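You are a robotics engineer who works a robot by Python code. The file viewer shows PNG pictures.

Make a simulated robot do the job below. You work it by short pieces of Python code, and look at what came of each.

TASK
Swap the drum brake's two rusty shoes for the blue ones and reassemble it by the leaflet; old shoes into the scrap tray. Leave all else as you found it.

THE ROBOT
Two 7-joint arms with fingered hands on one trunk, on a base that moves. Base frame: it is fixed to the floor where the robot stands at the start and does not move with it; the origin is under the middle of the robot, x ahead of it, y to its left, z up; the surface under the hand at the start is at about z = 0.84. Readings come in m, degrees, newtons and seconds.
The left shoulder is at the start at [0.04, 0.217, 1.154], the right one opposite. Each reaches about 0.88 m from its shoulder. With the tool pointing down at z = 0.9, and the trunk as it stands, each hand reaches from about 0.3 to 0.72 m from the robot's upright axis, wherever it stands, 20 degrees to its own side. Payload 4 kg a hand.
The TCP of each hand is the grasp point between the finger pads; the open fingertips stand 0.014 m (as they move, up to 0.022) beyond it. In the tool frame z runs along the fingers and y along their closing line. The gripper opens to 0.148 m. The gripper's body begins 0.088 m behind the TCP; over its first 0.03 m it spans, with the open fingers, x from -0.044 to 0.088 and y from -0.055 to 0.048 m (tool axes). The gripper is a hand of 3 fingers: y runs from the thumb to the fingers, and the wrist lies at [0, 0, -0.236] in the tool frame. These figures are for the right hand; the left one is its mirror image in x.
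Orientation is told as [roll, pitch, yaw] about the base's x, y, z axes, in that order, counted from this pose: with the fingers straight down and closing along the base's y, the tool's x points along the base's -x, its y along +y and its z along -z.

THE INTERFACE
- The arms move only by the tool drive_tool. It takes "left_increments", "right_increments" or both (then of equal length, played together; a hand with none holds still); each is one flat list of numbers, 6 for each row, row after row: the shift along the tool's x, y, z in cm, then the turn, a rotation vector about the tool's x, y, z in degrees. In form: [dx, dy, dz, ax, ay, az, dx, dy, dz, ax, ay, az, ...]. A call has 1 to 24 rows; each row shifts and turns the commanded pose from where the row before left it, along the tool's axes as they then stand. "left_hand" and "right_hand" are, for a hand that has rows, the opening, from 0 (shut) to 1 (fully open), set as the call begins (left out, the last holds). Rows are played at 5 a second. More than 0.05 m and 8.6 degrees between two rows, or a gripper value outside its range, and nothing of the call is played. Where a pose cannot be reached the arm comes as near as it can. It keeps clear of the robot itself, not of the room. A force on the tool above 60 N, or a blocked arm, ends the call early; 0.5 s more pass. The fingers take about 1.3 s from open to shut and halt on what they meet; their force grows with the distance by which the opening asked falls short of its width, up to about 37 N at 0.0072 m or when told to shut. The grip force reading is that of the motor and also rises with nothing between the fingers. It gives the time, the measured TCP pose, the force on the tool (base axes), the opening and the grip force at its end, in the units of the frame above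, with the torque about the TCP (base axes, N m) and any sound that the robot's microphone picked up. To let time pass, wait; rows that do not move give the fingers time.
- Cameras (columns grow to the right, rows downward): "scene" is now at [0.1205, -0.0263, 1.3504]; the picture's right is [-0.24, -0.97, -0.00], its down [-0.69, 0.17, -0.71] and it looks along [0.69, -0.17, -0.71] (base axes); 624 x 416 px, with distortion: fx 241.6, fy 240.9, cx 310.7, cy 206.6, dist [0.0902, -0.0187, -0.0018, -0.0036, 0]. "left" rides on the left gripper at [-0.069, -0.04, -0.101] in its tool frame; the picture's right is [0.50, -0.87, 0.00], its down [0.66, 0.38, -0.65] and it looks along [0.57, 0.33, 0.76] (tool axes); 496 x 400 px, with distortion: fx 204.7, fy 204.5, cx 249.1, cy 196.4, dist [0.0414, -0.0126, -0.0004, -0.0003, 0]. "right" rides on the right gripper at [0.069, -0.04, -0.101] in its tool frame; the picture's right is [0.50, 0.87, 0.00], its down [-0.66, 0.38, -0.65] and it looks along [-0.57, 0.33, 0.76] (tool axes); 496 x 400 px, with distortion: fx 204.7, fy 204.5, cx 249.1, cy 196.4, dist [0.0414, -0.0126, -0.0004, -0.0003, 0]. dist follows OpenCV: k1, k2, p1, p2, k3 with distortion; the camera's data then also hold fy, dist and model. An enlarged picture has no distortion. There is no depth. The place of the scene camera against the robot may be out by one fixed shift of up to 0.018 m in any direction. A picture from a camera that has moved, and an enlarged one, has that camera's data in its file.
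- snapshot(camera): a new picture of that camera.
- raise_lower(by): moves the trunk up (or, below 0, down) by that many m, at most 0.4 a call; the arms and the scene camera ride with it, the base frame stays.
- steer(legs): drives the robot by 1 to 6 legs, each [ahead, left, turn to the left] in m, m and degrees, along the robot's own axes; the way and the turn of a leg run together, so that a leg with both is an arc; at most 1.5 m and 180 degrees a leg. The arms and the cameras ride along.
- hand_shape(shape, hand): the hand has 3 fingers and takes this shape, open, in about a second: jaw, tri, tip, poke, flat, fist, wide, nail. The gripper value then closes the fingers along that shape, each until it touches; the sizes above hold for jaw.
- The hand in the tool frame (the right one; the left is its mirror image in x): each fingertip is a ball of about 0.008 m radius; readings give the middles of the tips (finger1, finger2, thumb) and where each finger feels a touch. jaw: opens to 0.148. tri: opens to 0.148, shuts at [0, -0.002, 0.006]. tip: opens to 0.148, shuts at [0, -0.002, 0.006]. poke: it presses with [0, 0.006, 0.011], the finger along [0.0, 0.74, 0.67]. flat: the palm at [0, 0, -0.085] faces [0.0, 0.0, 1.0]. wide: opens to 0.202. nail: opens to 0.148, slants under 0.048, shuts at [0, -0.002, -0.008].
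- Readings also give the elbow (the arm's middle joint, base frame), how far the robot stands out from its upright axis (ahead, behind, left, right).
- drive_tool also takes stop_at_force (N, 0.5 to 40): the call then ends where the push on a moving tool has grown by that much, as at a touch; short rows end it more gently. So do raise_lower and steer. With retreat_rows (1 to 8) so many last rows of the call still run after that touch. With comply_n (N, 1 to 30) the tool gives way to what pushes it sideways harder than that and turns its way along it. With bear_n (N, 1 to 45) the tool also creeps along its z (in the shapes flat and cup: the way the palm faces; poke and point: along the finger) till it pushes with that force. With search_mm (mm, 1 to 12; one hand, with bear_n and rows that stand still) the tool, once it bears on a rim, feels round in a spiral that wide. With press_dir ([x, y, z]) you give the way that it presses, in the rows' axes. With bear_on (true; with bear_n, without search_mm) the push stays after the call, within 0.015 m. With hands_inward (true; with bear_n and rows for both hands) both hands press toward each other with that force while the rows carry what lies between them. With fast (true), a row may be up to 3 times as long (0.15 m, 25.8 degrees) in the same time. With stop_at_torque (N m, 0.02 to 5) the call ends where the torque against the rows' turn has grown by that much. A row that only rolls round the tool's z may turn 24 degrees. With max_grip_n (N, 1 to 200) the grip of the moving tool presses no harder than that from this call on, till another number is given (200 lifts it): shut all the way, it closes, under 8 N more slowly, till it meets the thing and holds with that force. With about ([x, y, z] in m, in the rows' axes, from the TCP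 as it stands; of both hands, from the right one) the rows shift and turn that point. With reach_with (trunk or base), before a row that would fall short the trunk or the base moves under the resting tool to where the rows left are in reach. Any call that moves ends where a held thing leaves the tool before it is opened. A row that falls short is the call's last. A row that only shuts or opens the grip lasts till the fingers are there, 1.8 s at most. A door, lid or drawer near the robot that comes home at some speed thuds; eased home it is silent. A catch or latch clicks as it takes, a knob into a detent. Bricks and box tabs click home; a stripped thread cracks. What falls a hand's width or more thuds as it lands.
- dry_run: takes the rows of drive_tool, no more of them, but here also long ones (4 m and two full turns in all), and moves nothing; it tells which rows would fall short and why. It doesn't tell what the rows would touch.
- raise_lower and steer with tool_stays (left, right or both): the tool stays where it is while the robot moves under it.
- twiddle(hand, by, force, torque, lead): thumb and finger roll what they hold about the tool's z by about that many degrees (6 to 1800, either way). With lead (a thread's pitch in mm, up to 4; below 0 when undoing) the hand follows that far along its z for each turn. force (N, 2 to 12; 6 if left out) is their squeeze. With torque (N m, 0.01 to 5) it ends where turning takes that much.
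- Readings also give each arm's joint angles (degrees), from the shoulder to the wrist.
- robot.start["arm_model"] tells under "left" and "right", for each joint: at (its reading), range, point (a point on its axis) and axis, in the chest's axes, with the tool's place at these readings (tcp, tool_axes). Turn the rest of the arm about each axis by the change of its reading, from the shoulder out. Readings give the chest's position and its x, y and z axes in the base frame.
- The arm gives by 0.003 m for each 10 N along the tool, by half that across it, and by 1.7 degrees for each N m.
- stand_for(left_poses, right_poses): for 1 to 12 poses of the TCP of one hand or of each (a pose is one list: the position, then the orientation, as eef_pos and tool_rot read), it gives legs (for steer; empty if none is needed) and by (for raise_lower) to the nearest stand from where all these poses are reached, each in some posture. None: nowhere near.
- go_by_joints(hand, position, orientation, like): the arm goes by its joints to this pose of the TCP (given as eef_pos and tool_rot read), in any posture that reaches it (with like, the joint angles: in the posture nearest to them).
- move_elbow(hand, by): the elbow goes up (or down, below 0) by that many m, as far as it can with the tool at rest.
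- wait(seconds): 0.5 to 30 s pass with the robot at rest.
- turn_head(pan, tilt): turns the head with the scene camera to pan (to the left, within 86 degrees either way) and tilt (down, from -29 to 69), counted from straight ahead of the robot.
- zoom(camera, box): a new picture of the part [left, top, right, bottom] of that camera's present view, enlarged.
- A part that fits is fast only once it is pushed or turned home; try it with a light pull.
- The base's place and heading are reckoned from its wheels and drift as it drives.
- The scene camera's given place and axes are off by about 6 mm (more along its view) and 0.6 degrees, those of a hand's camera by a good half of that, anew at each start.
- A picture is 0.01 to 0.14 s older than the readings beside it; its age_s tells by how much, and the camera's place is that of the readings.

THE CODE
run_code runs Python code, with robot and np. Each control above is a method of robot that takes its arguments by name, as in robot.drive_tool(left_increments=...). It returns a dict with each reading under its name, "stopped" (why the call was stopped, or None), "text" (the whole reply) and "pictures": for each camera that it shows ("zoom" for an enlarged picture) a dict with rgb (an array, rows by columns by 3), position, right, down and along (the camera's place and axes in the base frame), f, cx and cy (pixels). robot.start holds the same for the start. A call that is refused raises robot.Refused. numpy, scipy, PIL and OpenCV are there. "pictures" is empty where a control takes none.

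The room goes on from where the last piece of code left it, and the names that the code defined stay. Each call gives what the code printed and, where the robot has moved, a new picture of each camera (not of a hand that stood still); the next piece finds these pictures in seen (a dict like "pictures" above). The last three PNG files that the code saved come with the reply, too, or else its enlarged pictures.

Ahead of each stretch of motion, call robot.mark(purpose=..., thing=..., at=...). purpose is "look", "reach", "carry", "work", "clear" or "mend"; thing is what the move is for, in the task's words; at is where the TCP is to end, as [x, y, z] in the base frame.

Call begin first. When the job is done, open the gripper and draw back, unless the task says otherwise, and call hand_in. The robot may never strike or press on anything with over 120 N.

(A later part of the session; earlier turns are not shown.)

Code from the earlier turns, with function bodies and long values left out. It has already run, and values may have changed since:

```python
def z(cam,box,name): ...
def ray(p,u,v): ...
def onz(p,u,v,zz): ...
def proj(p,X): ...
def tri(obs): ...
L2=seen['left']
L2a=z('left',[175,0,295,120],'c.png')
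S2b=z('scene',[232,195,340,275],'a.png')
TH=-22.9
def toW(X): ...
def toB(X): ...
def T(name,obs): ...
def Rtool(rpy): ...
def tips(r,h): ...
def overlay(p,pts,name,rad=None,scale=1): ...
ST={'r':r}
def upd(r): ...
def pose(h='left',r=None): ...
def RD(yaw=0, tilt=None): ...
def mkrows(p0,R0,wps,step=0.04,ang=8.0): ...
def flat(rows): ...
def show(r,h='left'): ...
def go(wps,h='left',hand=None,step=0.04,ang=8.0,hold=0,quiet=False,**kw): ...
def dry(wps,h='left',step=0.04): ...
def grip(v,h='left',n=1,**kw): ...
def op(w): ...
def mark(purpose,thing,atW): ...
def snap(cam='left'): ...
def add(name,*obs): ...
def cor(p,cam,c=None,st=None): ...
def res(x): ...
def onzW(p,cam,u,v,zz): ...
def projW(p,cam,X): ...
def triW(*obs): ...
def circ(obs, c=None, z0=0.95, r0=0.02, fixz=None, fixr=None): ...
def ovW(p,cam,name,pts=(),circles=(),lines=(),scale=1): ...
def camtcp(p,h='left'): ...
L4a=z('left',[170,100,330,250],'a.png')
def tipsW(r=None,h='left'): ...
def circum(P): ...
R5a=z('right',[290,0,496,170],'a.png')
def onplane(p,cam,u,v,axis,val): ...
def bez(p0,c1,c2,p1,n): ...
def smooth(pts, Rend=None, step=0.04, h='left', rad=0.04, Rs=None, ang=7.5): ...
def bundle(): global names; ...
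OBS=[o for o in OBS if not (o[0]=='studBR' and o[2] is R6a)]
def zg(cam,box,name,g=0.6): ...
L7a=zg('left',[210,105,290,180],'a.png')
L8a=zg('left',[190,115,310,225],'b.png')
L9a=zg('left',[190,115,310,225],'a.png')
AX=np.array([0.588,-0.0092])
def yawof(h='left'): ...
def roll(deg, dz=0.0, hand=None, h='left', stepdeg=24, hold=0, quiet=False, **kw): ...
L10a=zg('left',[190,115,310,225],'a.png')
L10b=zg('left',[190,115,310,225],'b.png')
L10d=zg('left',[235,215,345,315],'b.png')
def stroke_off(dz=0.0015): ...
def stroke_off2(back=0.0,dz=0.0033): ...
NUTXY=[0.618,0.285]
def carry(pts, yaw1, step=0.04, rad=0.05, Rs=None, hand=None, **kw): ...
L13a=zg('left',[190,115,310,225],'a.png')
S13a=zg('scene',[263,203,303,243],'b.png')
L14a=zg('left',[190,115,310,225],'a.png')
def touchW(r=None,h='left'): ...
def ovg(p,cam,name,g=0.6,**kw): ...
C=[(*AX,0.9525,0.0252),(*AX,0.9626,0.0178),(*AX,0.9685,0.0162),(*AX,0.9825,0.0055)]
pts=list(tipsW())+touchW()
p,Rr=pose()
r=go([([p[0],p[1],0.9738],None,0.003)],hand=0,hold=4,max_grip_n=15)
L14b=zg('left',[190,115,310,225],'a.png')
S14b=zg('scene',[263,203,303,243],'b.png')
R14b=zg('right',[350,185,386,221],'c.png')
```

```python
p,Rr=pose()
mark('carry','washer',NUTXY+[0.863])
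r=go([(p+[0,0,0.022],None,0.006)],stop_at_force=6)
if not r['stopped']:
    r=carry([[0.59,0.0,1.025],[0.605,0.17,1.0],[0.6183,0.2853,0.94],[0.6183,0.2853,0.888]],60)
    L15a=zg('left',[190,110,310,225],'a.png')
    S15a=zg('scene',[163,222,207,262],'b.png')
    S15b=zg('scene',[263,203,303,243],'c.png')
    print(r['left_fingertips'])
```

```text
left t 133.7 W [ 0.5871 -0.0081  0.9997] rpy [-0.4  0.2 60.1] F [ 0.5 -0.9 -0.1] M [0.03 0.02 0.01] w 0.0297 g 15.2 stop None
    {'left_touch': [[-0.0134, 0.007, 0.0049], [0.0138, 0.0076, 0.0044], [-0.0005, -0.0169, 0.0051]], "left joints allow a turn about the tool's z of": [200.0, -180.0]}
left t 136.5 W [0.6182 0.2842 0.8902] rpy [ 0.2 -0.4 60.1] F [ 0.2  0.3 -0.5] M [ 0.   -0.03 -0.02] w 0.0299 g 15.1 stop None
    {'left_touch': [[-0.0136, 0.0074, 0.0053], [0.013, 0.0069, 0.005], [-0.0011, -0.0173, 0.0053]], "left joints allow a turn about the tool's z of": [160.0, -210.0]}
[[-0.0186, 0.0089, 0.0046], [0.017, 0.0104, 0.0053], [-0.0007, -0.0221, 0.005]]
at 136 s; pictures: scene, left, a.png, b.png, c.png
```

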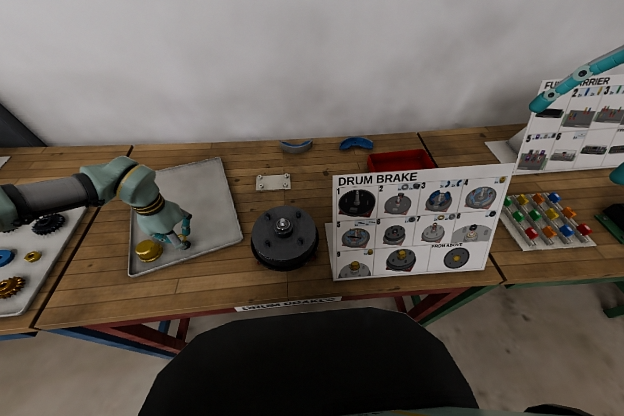

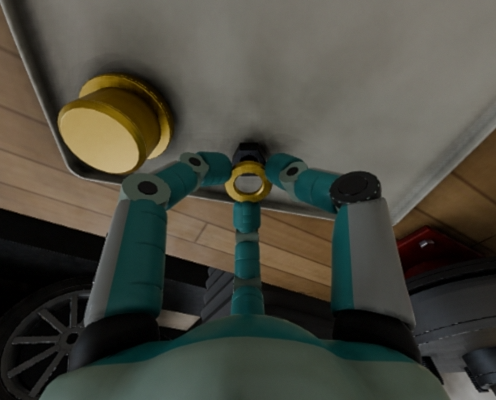

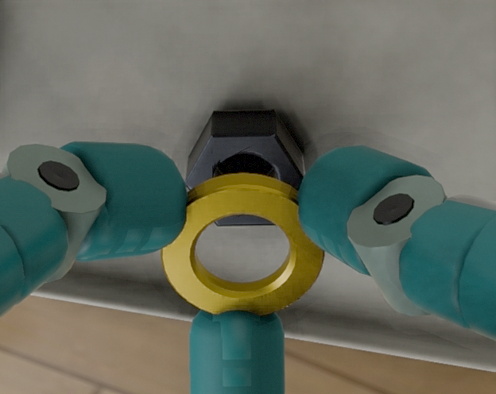

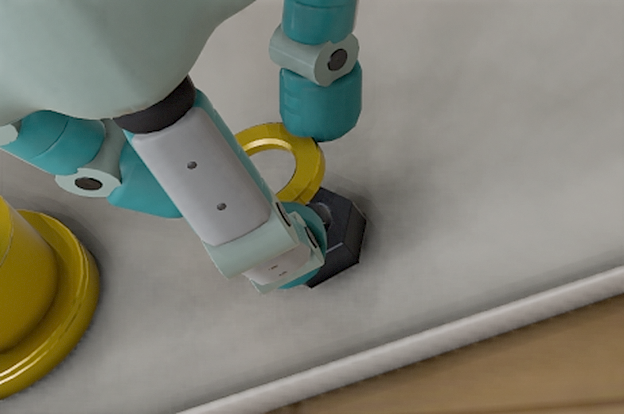

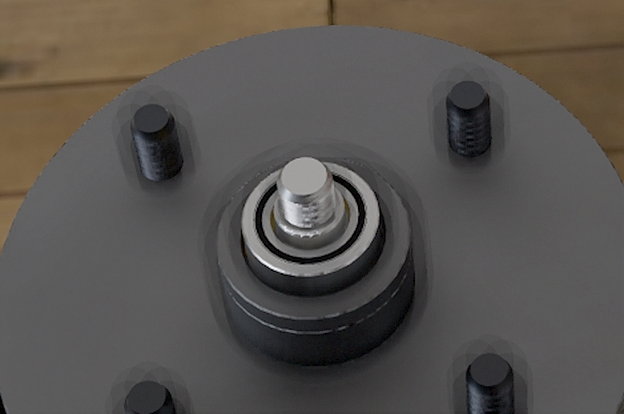

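```python
OBS=[o for o in OBS if not (o[0]=='captop' and o[2] is L4a)]
add('spindle',('l',L7a,243,249,1),('l',L8a,227,273,1),('l',L9a,262,267,1),('l',L10a,236,269,1),('l',L10b,240,267,1),('l',L13a,247,232,1),('l',L14a,238,313,1),('l',L14b,244,294,1),('s',S15b,303,176,1),('s',S13a,298,177,1),('r',R14b,262,235,1))
add('studFR',('l',L13a,307,341,1)); add('studFL',('l',L8a,174,378,1)); add('studBR',('l',L10b,112,346,1))
add('bossFR',('l',L10d,177,117,1)); add('bossBR',('l',L10d,176,168,1)); add('bossFL',('l',L10d,359,96,1)); add('bossBL',('l',L10d,369,147,1))
add('shoe1L',('l',L10d,244,343,1))
PRI=[('spindle',0,0.5882,0.0005),('spindle',1,-0.0093,0.0005),('captop',0,0.5882,0.0008),('captop',1,-0.0093,0.0008),('tableBR',2,0.84,0.004),('spindle',2,0.9855,0.001)]
PT=bundle()
print('nut',circ([('l',L15a,[(210,134),(277,133),(303,178),(187,180)])],z0=0.855,fixr=0.0141))
print('washer',circ([('l',L15a,[(161,252),(324,250),(242,191),(242,315)])],z0=0.888,fixr=0.0162))
print(pose()[0],circum(tipsW()))
```

```text
s [-4.3349 -2.117   1.4177] [-0.6212 -0.1513 -0.1093]
l [ 0.6469 -0.1152 -5.9395] [0.4279 0.0965 0.2679]
r [0.1256 0.3239 0.6778] [-0.4698 -0.1974 -0.2015]
binBL [ 0.9351 -0.336   0.8835]
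binBR [ 0.9462 -0.5527  0.8809]
bossBL [0.8839 0.0831 0.8508]
bossBR [ 0.8848 -0.016   0.8507]
bossFL [0.8405 0.0767 0.8503]
bossFR [ 0.8386 -0.0106  0.8517]
captop [ 0.5892 -0.0097  0.9903]
leafBL [ 0.4726 -0.1359  0.8451]
leafTL [ 0.6201 -0.1359  1.1064]
leafTR [ 0.6241 -0.5562  1.1019]
shoe1L [1.0687 0.0061 0.8681]
spindle [ 0.5896 -0.0095  0.9852]
studBL [0.6313 0.0326 0.9568]
studBR [ 0.6319 -0.0515  0.9567]
studFL [0.5472 0.0328 0.9551]
studFR [ 0.5473 -0.0526  0.9548]
tableBR [ 1.1074 -0.5924  0.8409]
trayFR [0.6199 0.1235 0.8533]
[('leafBL', 's', array([-0.1, -1.5]))]
nut {'z': np.float64(0.8461), 'r': 0.0141, 'c': array([0.6135, 0.2818]), 'rms': np.float64(0.04)}
washer {'z': np.float64(0.8801), 'r': 0.0162, 'c': array([0.6147, 0.2829]), 'rms': np.float64(0.42)}
[0.6182 0.2842 0.8902] (array([0.6195, 0.2839]), np.float64(0.020876148529137568))
at 136 s; pictures: none, as the robot has not moved
```

```python
r=go([([0.6178,0.2845,0.872],RD(60),0.009)])
r=go([([0.6178,0.2845,0.855],RD(60),0.002)],stop_at_force=2)
WASHSET=pose()[0].copy()
L16a=zg('left',[190,110,310,225],'a.png')
mark('clear','washer',NUTXY+[0.92])
r=grip(op(0.046))
L16b=zg('left',[190,110,310,225],'b.png')
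mark('reach','outer bearing',[*AX,0.973])
r=carry([[0.6178,0.2845,0.93],[0.60,0.13,1.02],[*AX,1.02],[*AX,0.99]],60,hand=op(0.050),rad=0.05)
L16c=zg('left',[190,110,310,225],'c.png')
```

```text
left t 137.4 W [0.6169 0.2865 0.8716] rpy [ 0.1  0.1 60.1] F [-0.1 -0.6 -0.6] M [-0.02  0.   -0.01] w 0.0296 g 14.9 stop None
    {'left_touch': [[-0.0144, 0.0068, 0.0041], [0.0127, 0.0076, 0.0052], [-0.0009, -0.0168, 0.0054]], "left joints allow a turn about the tool's z of": [160.0, -210.0]}
left t 139.1 W [0.6193 0.2852 0.8658] rpy [ 0.1 -0.  60. ] F [0.6 1.  0.9] M [ 0.05 -0.02 -0.02] w 0.0302 g 14.9 stop stopped in row 6 (left hand): the force on the tool changed by as much as was asked; the commanded pose now lies on the row's line, as far along as the tool got
    {'left_touch': [[-0.0143, 0.0077, 0.0047], [0.0129, 0.0072, 0.0054], [0.0003, -0.0163, 0.0062]], "left joints allow a turn about the tool's z of": [160.0, -210.0], 'stopped in row 6 (left hand)': "the force on the tool changed by as much as was asked; the commanded pose now lies on the row's line, as far along as the tool got"}
left t 140.3 W [0.619  0.2856 0.8654] rpy [ 0.1  0.1 60.1] F [-0.1 -0.  -0.2] M [-0.   -0.04 -0.02] w 0.0474 g 0.0 stop None
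    {'left_mean force': [0.0, -0.03, 0.73], 'right_mean force': [0.27, 0.13, 0.01], "left joints allow a turn about the tool's z of": [160.0, -210.0]}
left t 143.0 W [ 0.5865 -0.0087  0.9898] rpy [-0.1  0.3 59.7] F [-0.  -0.4 -0.6] M [ 0.02 -0.03  0.03] w 0.0513 g 0.1 stop None
    {"left joints allow a turn about the tool's z of": [200.0, -170.0]}
at 143 s; pictures: scene, left, a.png, b.png, c.png
```

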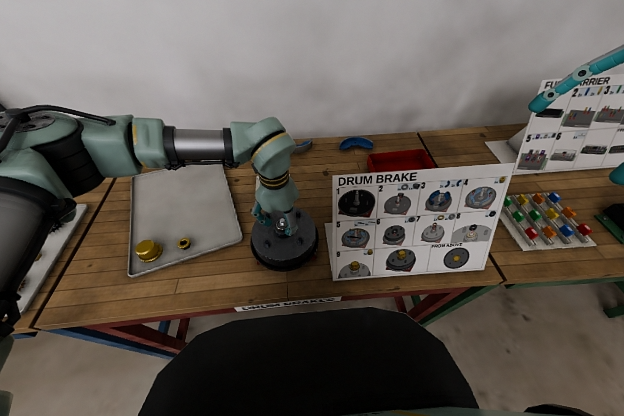

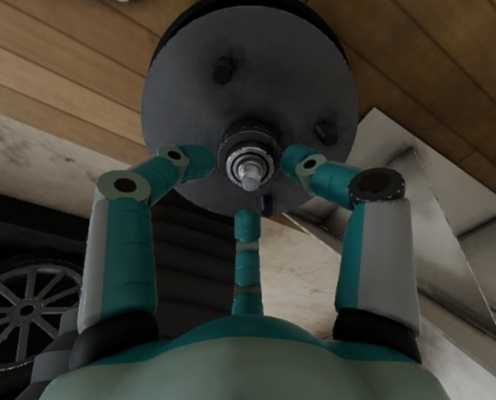

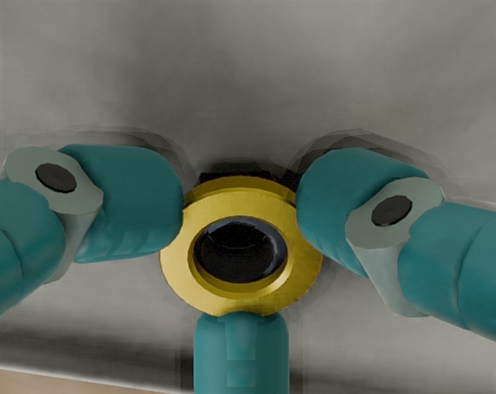

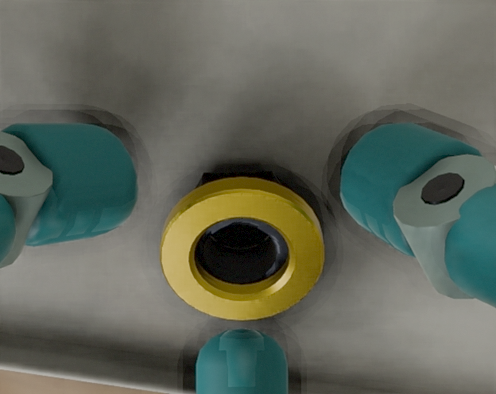

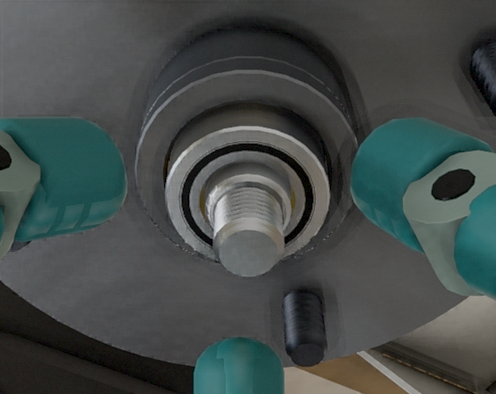

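```python
r=go([([*AX,0.9732],RD(60),0.006)],hand=op(0.046),hold=2)
p,Rr=pose()
if abs(p[2]-0.9732)>0.0012: r=go([([*AX,0.9732],RD(60),0.006)],hold=1)
r=grip(0,n=2,max_grip_n=18); print(r['left_fingertips'],circum(tipsW()))
L17a=zg('left',[190,110,310,225],'a.png')
S17a=zg('scene',[263,203,303,243],'b.png')
```

```text
left t 144.4 W [ 0.5867 -0.0102  0.973 ] rpy [-0.2 -0.1 60.2] F [-0.4  0.1 -0.2] M [-0.01 -0.02 -0.01] w 0.0463 g 0.0 stop None
    {'left_mean force': [0.2, -0.11, -0.23], 'right_mean force': [0.06, 0.04, 0.02], "left joints allow a turn about the tool's z of": [200.0, -170.0]}
left t 146.2 W [ 0.5867 -0.0102  0.973 ] rpy [-0.3 -0.2 60.1] F [ 0.1 -0.5  1.2] M [ 0.   -0.03  0.  ] w 0.0318 g 12.2 stop None
    {'left_mean force': [0.12, -0.07, 1.04], 'left_touch': [[-0.0167, 0.0103, 0.0055], [0.0128, 0.0083, 0.006], [-0.0011, -0.0182, 0.0066]], 'right_mean force': [-0.07, 0.01, -0.06], "left joints allow a turn about the tool's z of": [200.0, -170.0]}
[[-0.0207, 0.0135, 0.0051], [0.018, 0.0109, 0.0049], [0.0001, -0.023, 0.0058]] (array([ 0.5879, -0.0084]), np.float64(0.02299297558364435))
at 146 s; pictures: scene, left, a.png, b.png
```

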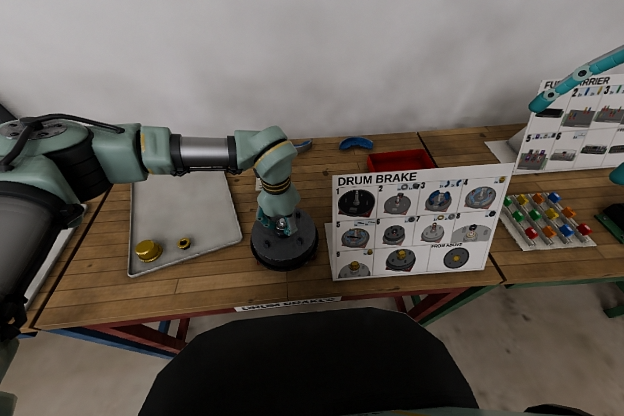

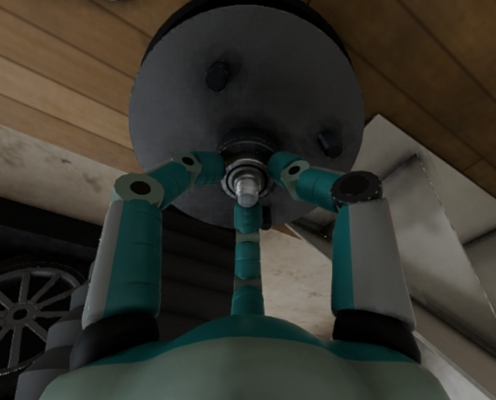

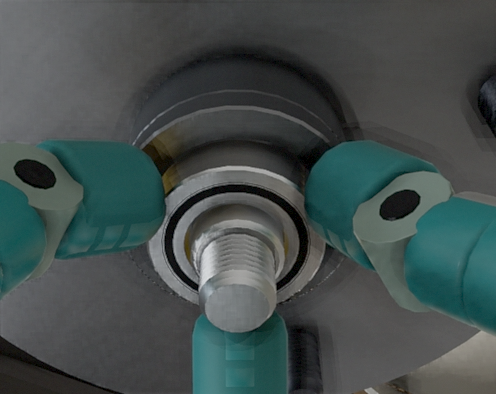

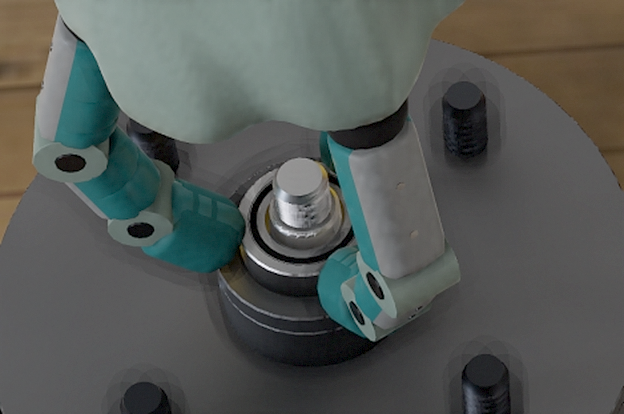

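```python
p,Rr=pose(); BRGXY=[0.645,0.19]
mark('carry','outer bearing',BRGXY+[0.866])
r=go([(p+[0,0,0.015],None,0.003),(p+[0,0,0.045],None,0.005)],stop_at_force=14)
print(r['left_fingertips'])
L18a=zg('left',[190,110,310,225],'a.png')
S18a=zg('scene',[258,193,308,243],'b.png')
```

```text
left t 148.4 W [ 0.5879 -0.0096  0.999 ] rpy [-0.2 -0.1 60.1] F [ 0.   0.  -0.5] M [-0.01 -0.01  0.01] w 0.0165 g 18.0 stop stopped in row 9 (left hand): the held thing left the tool; the commanded pose is now the measured one
    {"left joints allow a turn about the tool's z of": [200.0, -170.0], 'stopped in row 9 (left hand)': 'the held thing left the tool; the commanded pose is now the measured one'}
[[-0.0074, 0.0035, 0.0012], [0.0055, 0.0018, -0.0001], [0.0002, -0.0066, 0.0007]]
at 149 s; pictures: scene, left, a.png, b.png
```

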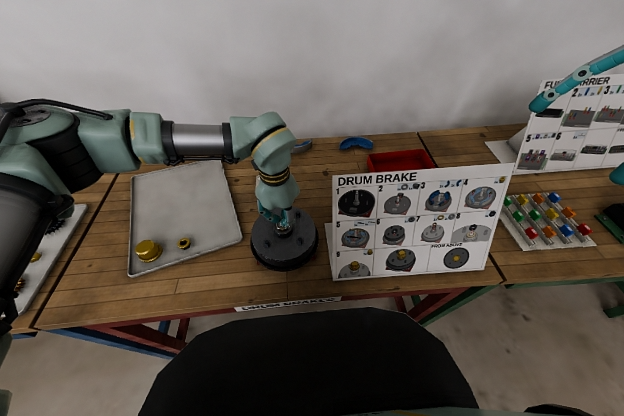

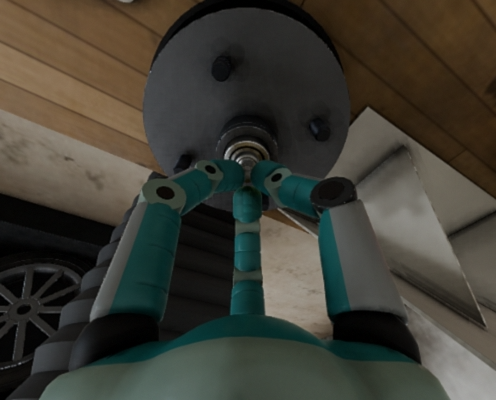

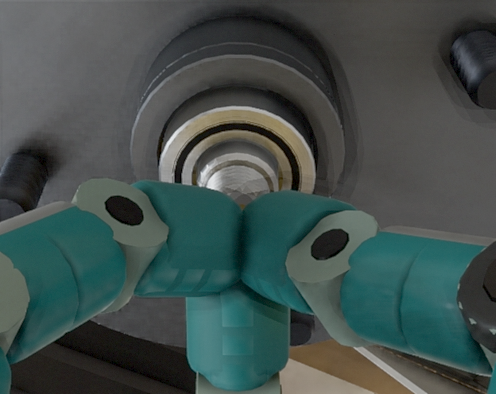

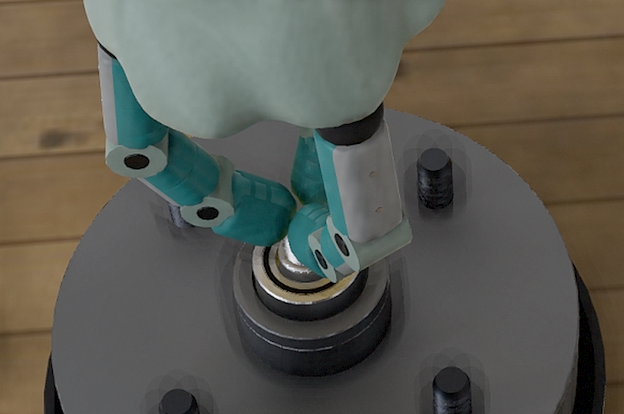

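```python
mark('mend','outer bearing',[*AX,0.968])
r=upd(robot.hand_shape(shape='nail',hand='left')); show(r)
r=go([([*AX,0.990],RD(60),0.005)],hand=op(0.044),hold=4); print(r['left_fingertips'])
L19a=zg('left',[170,100,330,245],'a.png')
S19a=zg('scene',[258,193,308,243],'b.png')
R19a=zg('right',[345,180,391,226],'c.png')
```

```text
left t 149.7 W [ 0.5869 -0.0107  1.0003] rpy [-0.2 -0.1 60.2] F [ 0.2 -0.  -0.6] M [ 0.06 -0.03 -0.02] w 0.1406 g 0.0 stop None
left t 151.8 W [ 0.5894 -0.0088  0.989 ] rpy [-0.2 -0.1 60.2] F [0.4 0.1 0.9] M [-0.02  0.01  0.  ] w 0.049 g 0.0 stop None
    {'left_mean force': [0.02, 0.15, -0.07], 'right_mean force': [-0.16, -0.04, -0.22], "left joints allow a turn about the tool's z of": [200.0, -180.0]}
[[-0.0247, 0.0136, -0.0087], [0.0253, 0.0132, -0.0079], [0.0001, -0.0298, -0.0044]]
at 152 s; pictures: scene, left, a.png, b.png, c.png
```

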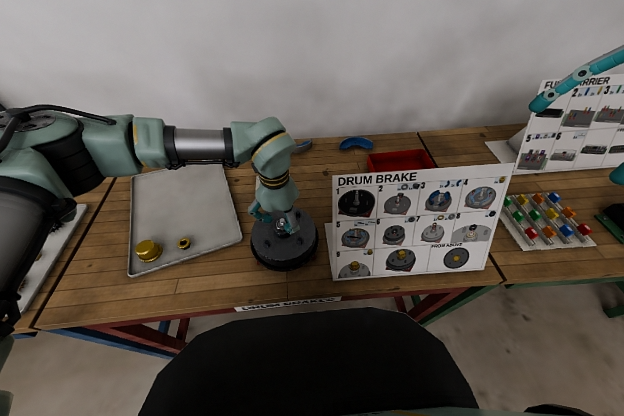

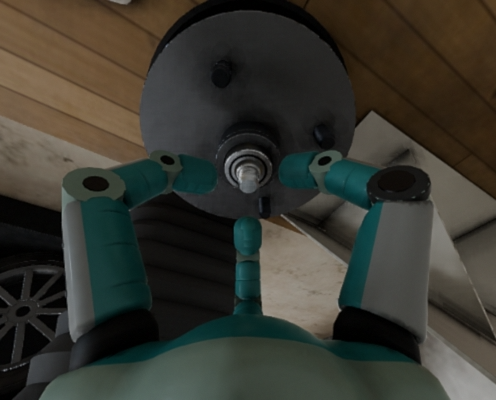

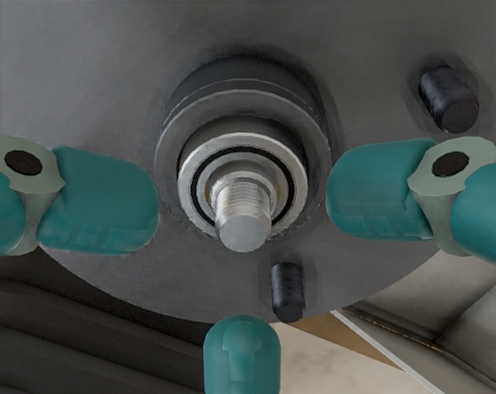

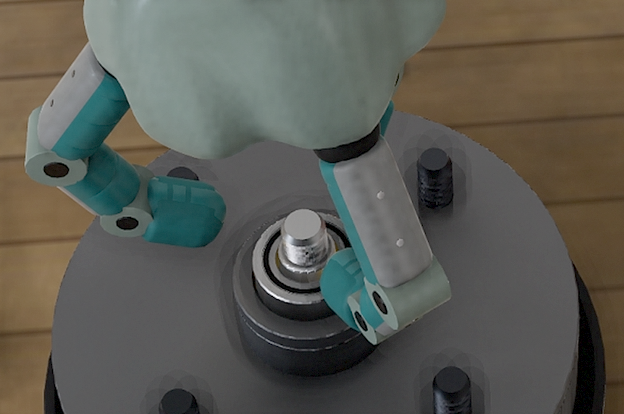

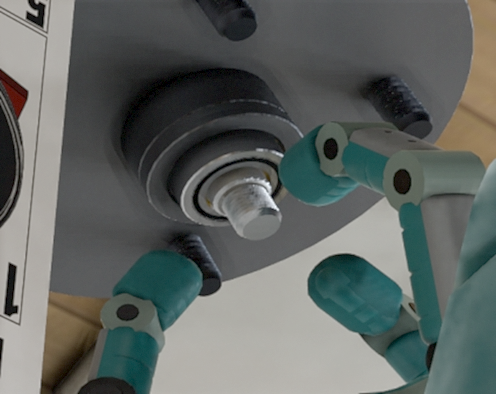

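```python
r=go([([*AX,0.972],RD(60),0.006)],hand=op(0.041),stop_at_force=3)
print(r['left_fingertips'])
if not r['stopped']:
    r=go([([*AX,0.954],RD(60),0.002)],stop_at_force=2.5)
    print(r['left_fingertips'],touchW())
L20a=zg('left',[170,100,330,245],'a.png')
S20a=zg('scene',[258,193,308,243],'b.png')
R20a=zg('right',[345,180,391,226],'c.png')
```

```text
left t 152.9 W [ 0.5875 -0.0104  0.972 ] rpy [-0.1 -0.2 59.8] F [-0.8  0.   0.4] M [ 0.01 -0.03 -0.03] w 0.041 g 0.1 stop None
    {"left joints allow a turn about the tool's z of": [200.0, -170.0]}
[[-0.0239, 0.014, -0.0082], [0.0236, 0.0136, -0.0084], [0.0007, -0.0294, -0.0077]]
left t 155.5 W [ 0.5875 -0.0091  0.9582] rpy [ 0.5  0.1 59.7] F [0.5 0.1 1.3] M [0.02 0.01 0.  ] w 0.0408 g 0.0 stop stopped in row 10 (left hand): the force on the tool changed by as much as was asked; the commanded pose now lies on the row's line, as far along as the tool got
    {'left_touch': [None, [0.0207, 0.0105, -0.0002], None], "left joints allow a turn about the tool's z of": [200.0, -170.0], 'stopped in row 10 (left hand)': "the force on the tool changed by as much as was asked; the commanded pose now lies on the row's line, as far along as the tool got"}
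[[-0.0254, 0.0148, -0.0078], [0.0236, 0.0136, -0.0084], [0.0007, -0.0294, -0.0077]] [array([ 0.5679, -0.0217,  0.9585])]
at 155 s; pictures: scene, left, a.png, b.png, c.png
```

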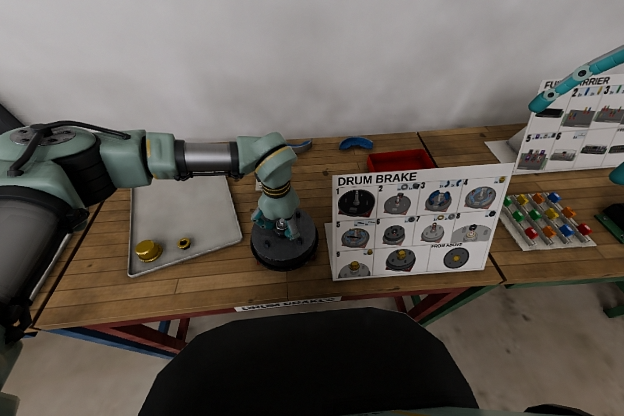

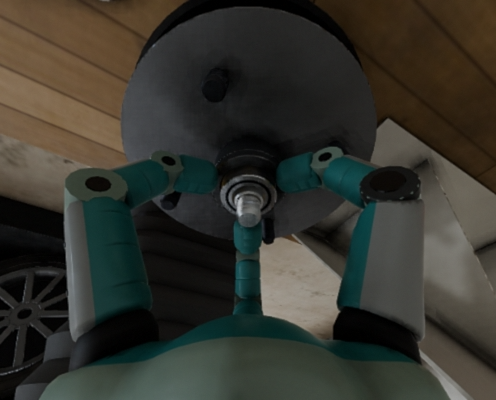

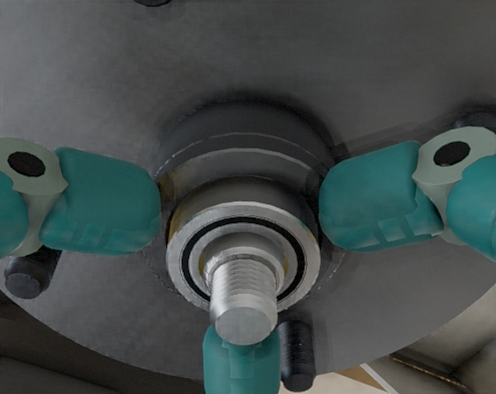

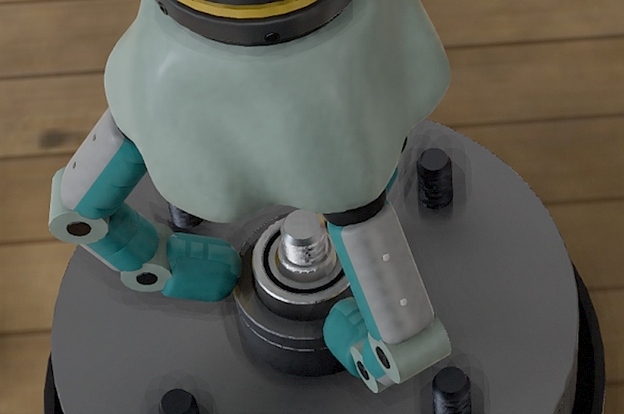

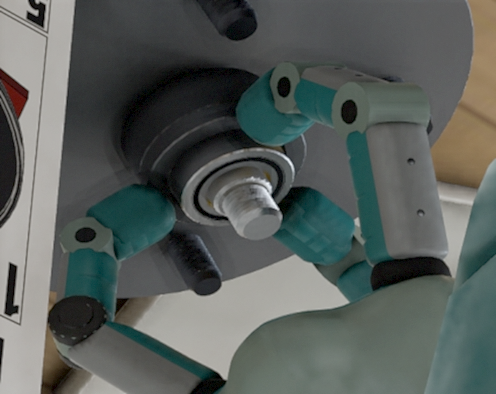

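```python
r=upd(robot.drive_tool(left_increments=[0,0,-0.05,0,0,0]+[0]*6*5,left_hand=0.0,max_grip_n=18)); show(r); print(r['left_fingertips'],touchW())
L21a=zg('left',[170,100,330,245],'a.png')
r=upd(robot.drive_tool(left_increments=[0,0,-0.15,0,0,0]*2+[0]*6*2)); show(r); print(r['left_fingertips'],touchW())
L21b=zg('left',[170,100,330,245],'b.png')
S21a=zg('scene',[258,193,308,243],'c.png')
```

```text
left t 157.0 W [ 0.5887 -0.0085  0.9591] rpy [ 0.5  0.  59.7] F [-0.   0.1 -0.2] M [-0.01 -0.02 -0.01] w 0.0309 g 17.5 stop None
    {'left_mean force': [-0.31, -0.27, 0.23], 'left_touch': [[-0.0141, 0.0087, -0.0077], [0.0137, 0.0083, -0.0072], [0.0001, -0.0188, -0.0067]], 'right_mean force': [0.09, 0.12, -0.23], "left joints allow a turn about the tool's z of": [200.0, -170.0]}
[[-0.0187, 0.0108, -0.0103], [0.0191, 0.011, -0.0087], [0.0006, -0.0239, -0.0087]] [array([0.5884, 0.008 , 0.9669]), array([ 0.5747, -0.0162,  0.9664]), array([ 0.6049, -0.0181,  0.9656])]
left t 157.9 W [ 0.5883 -0.0086  0.9618] rpy [ 0.5  0.  59.7] F [-0.5  0.6 -0.4] M [-0.01 -0.04 -0.01] w 0.0309 g 17.8 stop None
    {'left_mean force': [-0.51, 0.06, -0.58], 'left_touch': [[-0.0149, 0.0079, -0.0076], [0.0138, 0.0082, -0.0067], [-0.001, -0.018, -0.0072]], 'right_mean force': [-0.24, -0.1, -0.16], "left joints allow a turn about the tool's z of": [200.0, -170.0]}
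[[-0.0187, 0.0108, -0.0103], [0.0191, 0.011, -0.0087], [0.0006, -0.0239, -0.0087]] [array([0.5891, 0.0082, 0.9695]), array([ 0.5743, -0.0165,  0.9686]), array([ 0.6044, -0.0169,  0.9688])]
at 158 s; pictures: scene, left, a.png, b.png, c.png
```

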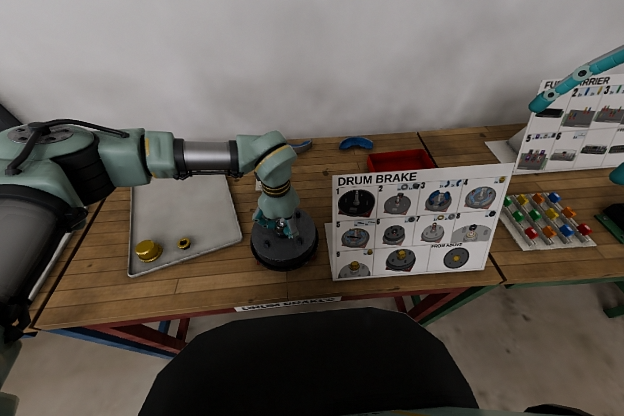

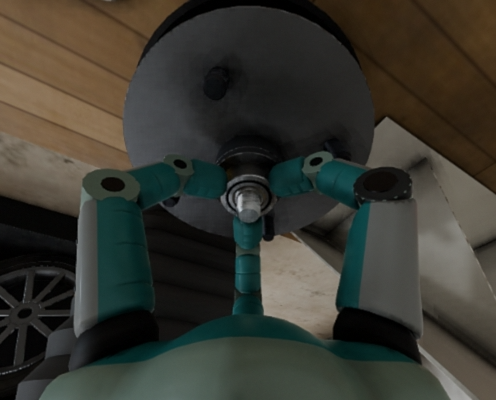

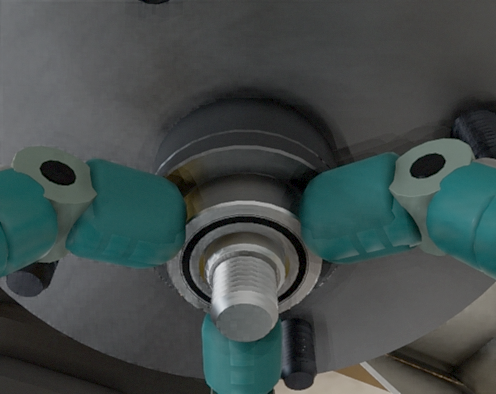

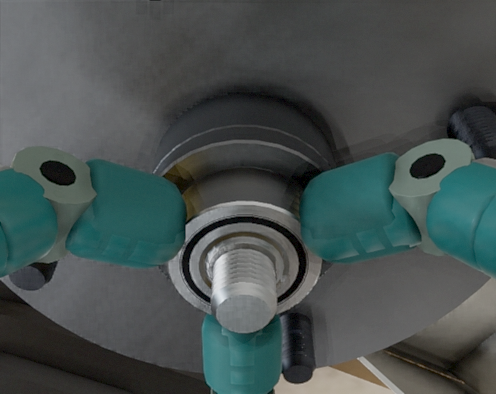

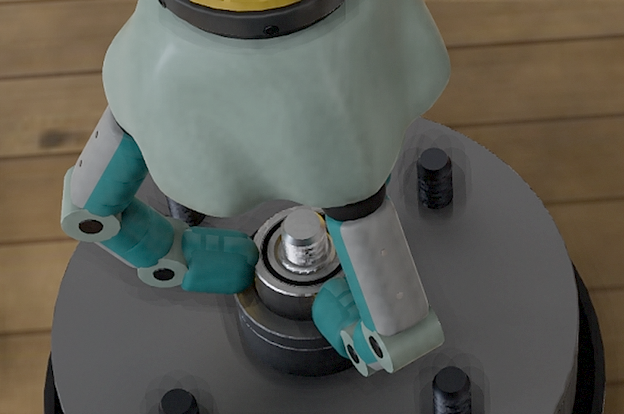

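```python
mark('carry','outer bearing',BRGXY+[0.856])
for i in range(3):
    r=upd(robot.drive_tool(left_increments=[0,0,-0.2,0,0,0]*3,stop_at_force=4)); show(r); print(r['left_fingertips'])
    zg('left',[170,100,330,245],'abc'[i]+'.png')
    if r['stopped'] or r['left_width']<0.029: break
```

```text
left t 158.9 W [ 0.5876 -0.0094  0.9682] rpy [ 0.5  0.1 59.7] F [-0.4 -1.5 -0.5] M [-0.02  0.02  0.01] w 0.0308 g 18.0 stop None
    {'left_touch': [[-0.0152, 0.0077, -0.0084], [0.0141, 0.0078, -0.0087], [-0.0008, -0.0181, -0.0066]], "left joints allow a turn about the tool's z of": [200.0, -170.0]}
[[-0.0187, 0.0108, -0.0103], [0.0191, 0.011, -0.0087], [0.0006, -0.0239, -0.0087]]
left t 159.9 W [ 0.5878 -0.0079  0.9732] rpy [ 0.2 -0.2 59.7] F [-0.1 -2.9 -1.9] M [-0.02  0.01  0.01] w 0.0307 g 18.0 stop None
    {'left_touch': [[-0.0146, 0.0084, -0.0081], [0.0145, 0.0075, -0.008], [-0.0012, -0.019, -0.0068]], "left joints allow a turn about the tool's z of": [200.0, -170.0]}
[[-0.0187, 0.0108, -0.0103], [0.0191, 0.011, -0.0087], [0.0006, -0.0239, -0.0087]]
left t 160.9 W [ 0.5872 -0.0077  0.9806] rpy [ 0.5  0.  59.7] F [ 0.5  1.  -1.5] M [-0.03 -0.   -0.01] w 0.0306 g 17.6 stop None
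    {'left_touch': [[-0.0149, 0.0087, -0.0084], [0.0138, 0.0078, -0.0081], [-0.0015, -0.0191, -0.0069]], "left joints allow a turn about the tool's z of": [200.0, -170.0]}
[[-0.0187, 0.0108, -0.0103], [0.0191, 0.011, -0.0087], [0.0006, -0.0239, -0.0087]]
at 161 s; pictures: scene, left, a.png, b.png, c.png
```

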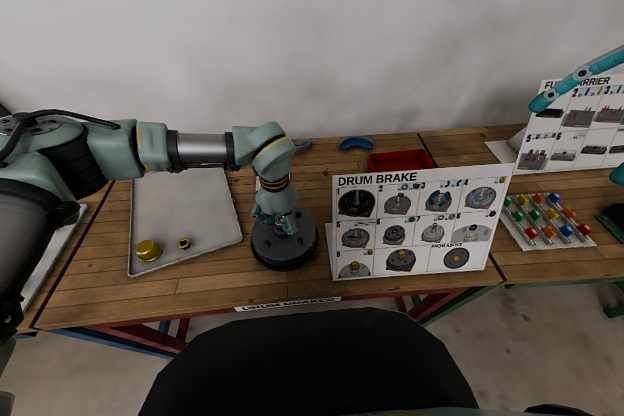

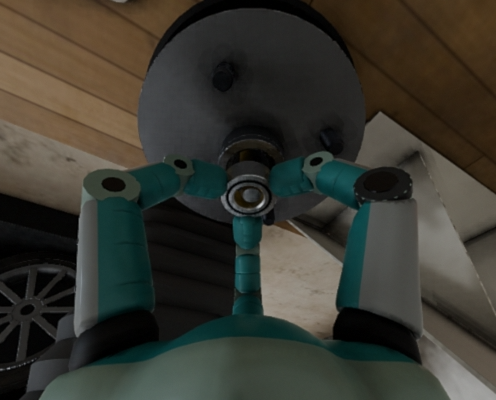

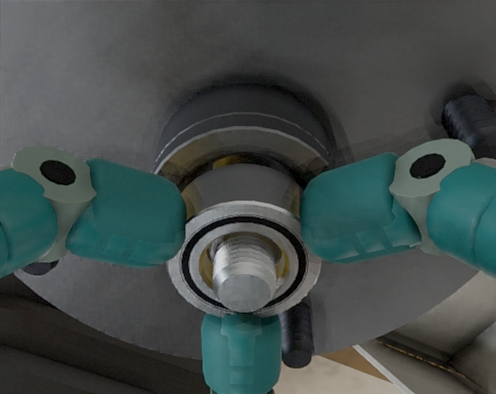

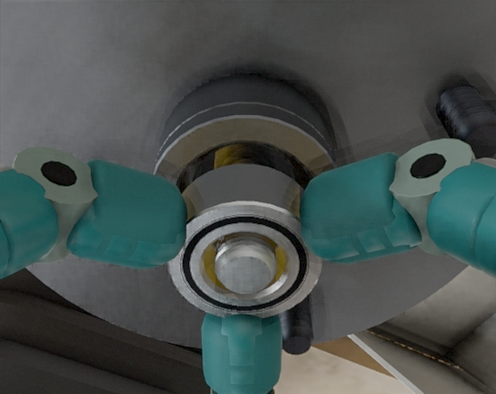

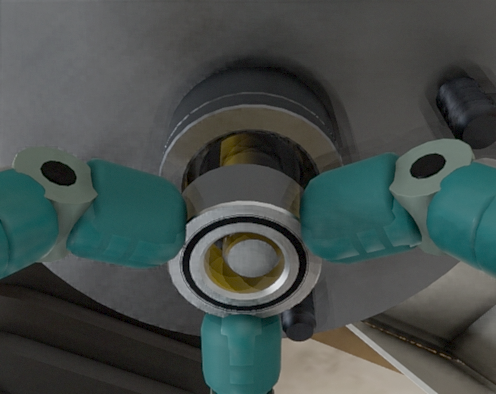

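```python
p,Rr=pose(); BRGXY=[0.665,0.205]
mark('carry','outer bearing',BRGXY+[0.851])
r=go([(p+[0.0005,-0.001,0.020],None,0.005)],stop_at_force=5)
if not r['stopped']:
    r=carry([[0.59,0.0,1.015],[0.635,0.13,0.99],BRGXY+[0.93],BRGXY+[0.868]],60,step=0.03)
    if not r['stopped']:
        r=go([(BRGXY+[0.842],RD(60),0.002)],stop_at_force=2)
        L22a=zg('left',[170,100,330,245],'a.png')
S22a=zg('scene',[258,193,308,243],'b.png')
```

```text
left t 162.4 W [ 0.5866 -0.0089  0.9997] rpy [ 0.5  0.1 59.7] F [-0.3 -0.5 -1.2] M [-0.02 -0.02 -0.01] w 0.0306 g 17.8 stop None
    {'left_touch': [[-0.0147, 0.0084, -0.008], [0.0146, 0.0092, -0.008], [-0.0007, -0.0186, -0.0064]], "left joints allow a turn about the tool's z of": [200.0, -180.0]}
left t 165.2 W [0.6646 0.2054 0.8691] rpy [-0.2 -0.1 60.2] F [ 0.4  0.8 -0.9] M [-0.02  0.    0.02] w 0.0307 g 13.3 stop None
    {'left_touch': [[-0.0144, 0.009, -0.0097], [0.0153, 0.0086, -0.0092], [-0.0002, -0.0184, -0.0078]], "left joints allow a turn about the tool's z of": [160.0, -200.0]}
left t 167.9 W [0.6674 0.2052 0.8504] rpy [-0.2 -0.1 60.3] F [-1.4 -1.1  0.7] M [-0.01  0.02 -0.01] w 0.0308 g 14.5 stop stopped in row 11 (left hand): the force on the tool changed by as much as was asked; the commanded pose now lies on the row's line, as far along as the tool got
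    {'left_touch': [[-0.0155, 0.0083, -0.0086], [0.0145, 0.0093, -0.0089], [-0.0017, -0.0185, -0.0085]], "left joints allow a turn about the tool's z of": [160.0, -200.0], 'stopped in row 11 (left hand)': "the force on the tool changed by as much as was asked; the commanded pose now lies on the row's line, as far along as the tool got"}
at 168 s; pictures: scene, left, a.png, b.png
```

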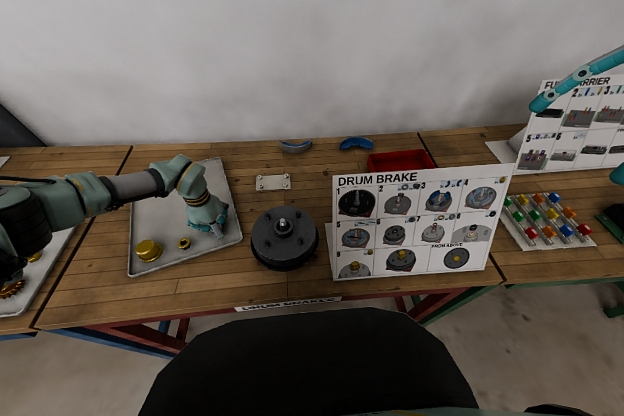

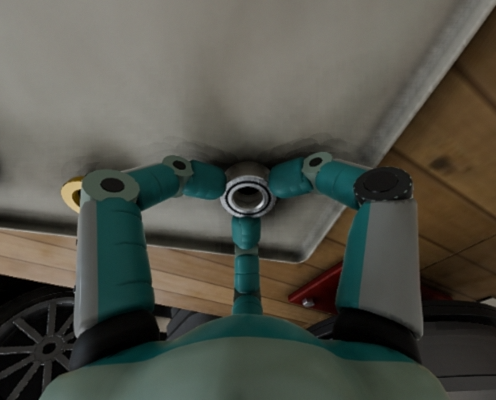

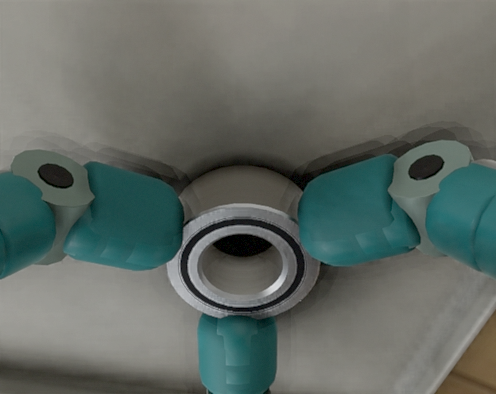

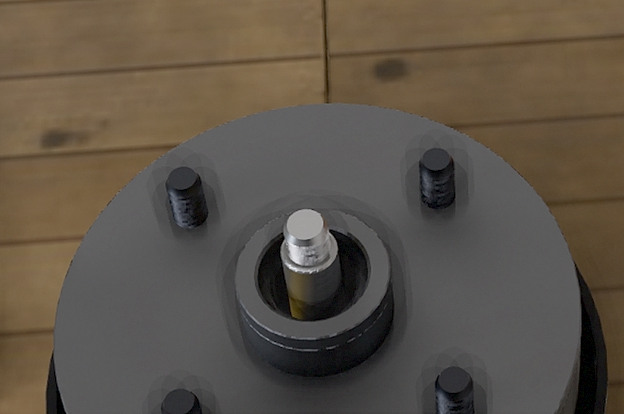

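```python
BRGSET=pose()[0].copy()
base=toW([0.085,-0.0945,0])
for u,v in [(220,170),(280,193),(375,240),(430,265),(495,292)]:
    print([np.round(onplane(R5a,'r',u,v,1,val)-base,3) for val in (-0.054,-0.15)])
S=seen['scene']
outl=[(138,414),(152,385),(165,365),(195,335),(228,321),(300,313),(385,306),(420,322),(445,345),(470,385),(478,410)]
for zz in (1.05,1.1,1.15):
    print(zz,[tuple(np.round((onzW(S,'s',u,v,zz)-base)[:2],3).tolist()) for u,v in outl])
print('edge',[np.round(onzW(S,'s',u,v,0.84),3) for u,v in [(35,329),(150,317),(230,309),(400,292),(497,283)]])
print(triW(('s',S2b,313,414),('l',L2a,333,378)))
for u,v in [(290,395),(400,350),(495,290)]: print(onzW(L2a,'l',u,v,0.84))
for u,v in [(60,228),(130,194),(250,125),(400,22),(450,0)]: print(onzW(L2,'l',u,v,0.84))
```

```text
[array([ 0.212, -0.   ,  0.623]), array([ 0.23 , -0.096,  0.791])]
[array([ 0.208, -0.   ,  0.765]), array([ 0.227, -0.096,  0.903])]
[array([ 0.21 , -0.   ,  0.926]), array([ 0.229, -0.096,  1.029])]
[array([ 0.21, -0.  ,  0.99]), array([ 0.228, -0.096,  1.079])]
[array([ 0.208, -0.   ,  1.048]), array([ 0.227, -0.096,  1.124])]
1.05 [(0.127, 0.234), (0.157, 0.226), (0.179, 0.216), (0.215, 0.181), (0.23, 0.131), (0.231, 0.009), (0.231, -0.142), (0.202, -0.193), (0.167, -0.22), (0.117, -0.233), (0.091, -0.23)]
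1.1 [(0.126, 0.208), (0.153, 0.201), (0.173, 0.192), (0.204, 0.161), (0.218, 0.117), (0.219, 0.008), (0.218, -0.126), (0.193, -0.172), (0.162, -0.195), (0.117, -0.207), (0.094, -0.205)]
1.15 [(0.125, 0.182), (0.149, 0.176), (0.166, 0.168), (0.194, 0.141), (0.206, 0.102), (0.206, 0.007), (0.206, -0.11), (0.184, -0.15), (0.157, -0.171), (0.118, -0.182), (0.097, -0.18)]
edge [array([0.43 , 0.573, 0.84 ]), array([0.427, 0.327, 0.84 ]), array([0.425, 0.137, 0.84 ]), array([ 0.429, -0.31 ,  0.84 ]), array([ 0.437, -0.573,  0.84 ])]
(array([ 0.4674, -0.0171,  0.9163]), array([2.9, 2.9]))
[0.448  0.0282 0.84  ]
[ 0.4346 -0.0694  0.84  ]
[ 0.4387 -0.153   0.84  ]
[0.4458 0.963  0.84  ]
[0.4285 0.5524 0.84  ]
[0.4332 0.0285 0.84  ]
[ 0.4639 -0.3699  0.84  ]
[ 0.4502 -0.4636  0.84  ]
at 168 s; pictures: none, as the robot has not moved
```

```python
mark('clear','outer bearing',BRGXY+[0.90])
r=grip(op(0.044))
mark('reach','drum',[*AX,0.953])
r=carry([[0.667,0.205,0.93],[0.62,0.10,1.035],[*AX,1.04]],30,rad=0.05)
r=upd(robot.hand_shape(shape='jaw',hand='left'))
SA=snap('scene'); LA=snap('left'); rA=r
def legto(nl,head):
    # one arc to bench place nl with bench heading head
    x,y,hd=ST['r']['robot x, y, heading']; tgt=toB([nl[0],nl[1],0])[:2]
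    dth=(head+TH)-hd; d=tgt-np.array([x,y]); a=np.radians(hd+dth/2)
    k=1/np.sinc(np.radians(dth)/2/np.pi)
    return [float(k*(d[0]*np.cos(a)+d[1]*np.sin(a))),float(k*(-d[0]*np.sin(a)+d[1]*np.cos(a))),float(dth)]
def baseW(r=None):
    x,y,hd=(r or ST['r'])['robot x, y, heading']; return np.r_[toW([x,y,0])[:2],hd-TH]
leg=legto([0.140,0.0],-45); print(leg)
r=upd(robot.steer(legs=[leg],tool_stays='left')); show(r); print(baseW())
r=upd(robot.turn_head(pan=48,tilt=54)); print(r['text'])
```

```text
left t 169.1 W [0.6672 0.2054 0.8508] rpy [-0.2 -0.1 60.3] F [0.2 0.1 0.6] M [-0.03  0.01 -0.03] w 0.0463 g 0.1 stop None
    {'left_mean force': [-0.12, 0.02, -0.1], 'right_mean force': [0.07, 0.07, 0.15], "left joints allow a turn about the tool's z of": [160.0, -200.0]}
left t 171.7 W [ 0.5857 -0.0062  1.0397] rpy [ 0.1  0.2 30. ] F [ 1.3 -0.7  0.1] M [ 0.02 -0.   -0.05] w 0.0431 g 0.1 stop None
    {"left joints allow a turn about the tool's z of": [170.0, -210.0]}
[0.0024892734377208866, 0.06096663311030963, -45.10000000000001]
left t 179.4 W [ 0.5834 -0.0023  1.0407] rpy [ 0.1  0.4 30.3] F [-0.1 -0.1  0.7] M [ 0.01 -0.03 -0.01] w 0.146 g 0.1 stop None
[  0.136    0.0033 -44.4   ]
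t: 181.0
left_eef_pos: [0.5369, -0.2289, 1.0406]
left_tool_rot: [0.1, 0.4, 7.4]
left_ft_force: [0.4, -0.4, -0.4]
left_moment: [0.01, -0.01, 0.0]
left_width: 0.146
left_gripper_force: 0.1
left_shape: jaw
left_fingertips: [[-0.0709, 0.0407, 0.0057], [0.0707, 0.0411, 0.0059], [-0.0008, -0.0817, 0.0065]]
left_joint angles: [91.3, 70.9, -101.6, 138.4, -127.8, 99.1, 22.2]
left_elbow: [0.7116, -0.0117, 1.3185]
right_eef_pos: [-0.1027, -0.5417, 1.2987]
right_tool_rot: [0.1, 0.0, -67.4]
right_ft_force: [0.2, -0.4, 0.0]
right_moment: [-0.01, 0.0, -0.02]
right_width: 0.1479
right_gripper_force: 0.0
right_shape: jaw
right_fingertips: [[0.0703, 0.0405, 0.0058], [-0.0711, 0.0411, 0.0062], [0.0004, -0.0821, 0.0059]]
right_joint angles: [-10.4, 122.1, 25.2, 108.9, -91.8, 110.2, 83.6]
right_elbow: [-0.3068, -0.3458, 1.514]
trunk travel left (down, up): [-0.489, 0.017]
robot x, y, heading: [0.1265, -0.0499, -67.3]
stands out: [0.445, 0.276, 0.618, 0.599]
chest position: [0.132, -0.0548, 1.3186]
chest axes: [[0.3878, -0.9218, -0.003], [0.9218, 0.3878, 0.0001], [0.0011, -0.0028, 1.0]]
head pan, tilt: [47.9, 54.0]
at 181 s; pictures: scene, right, left
```

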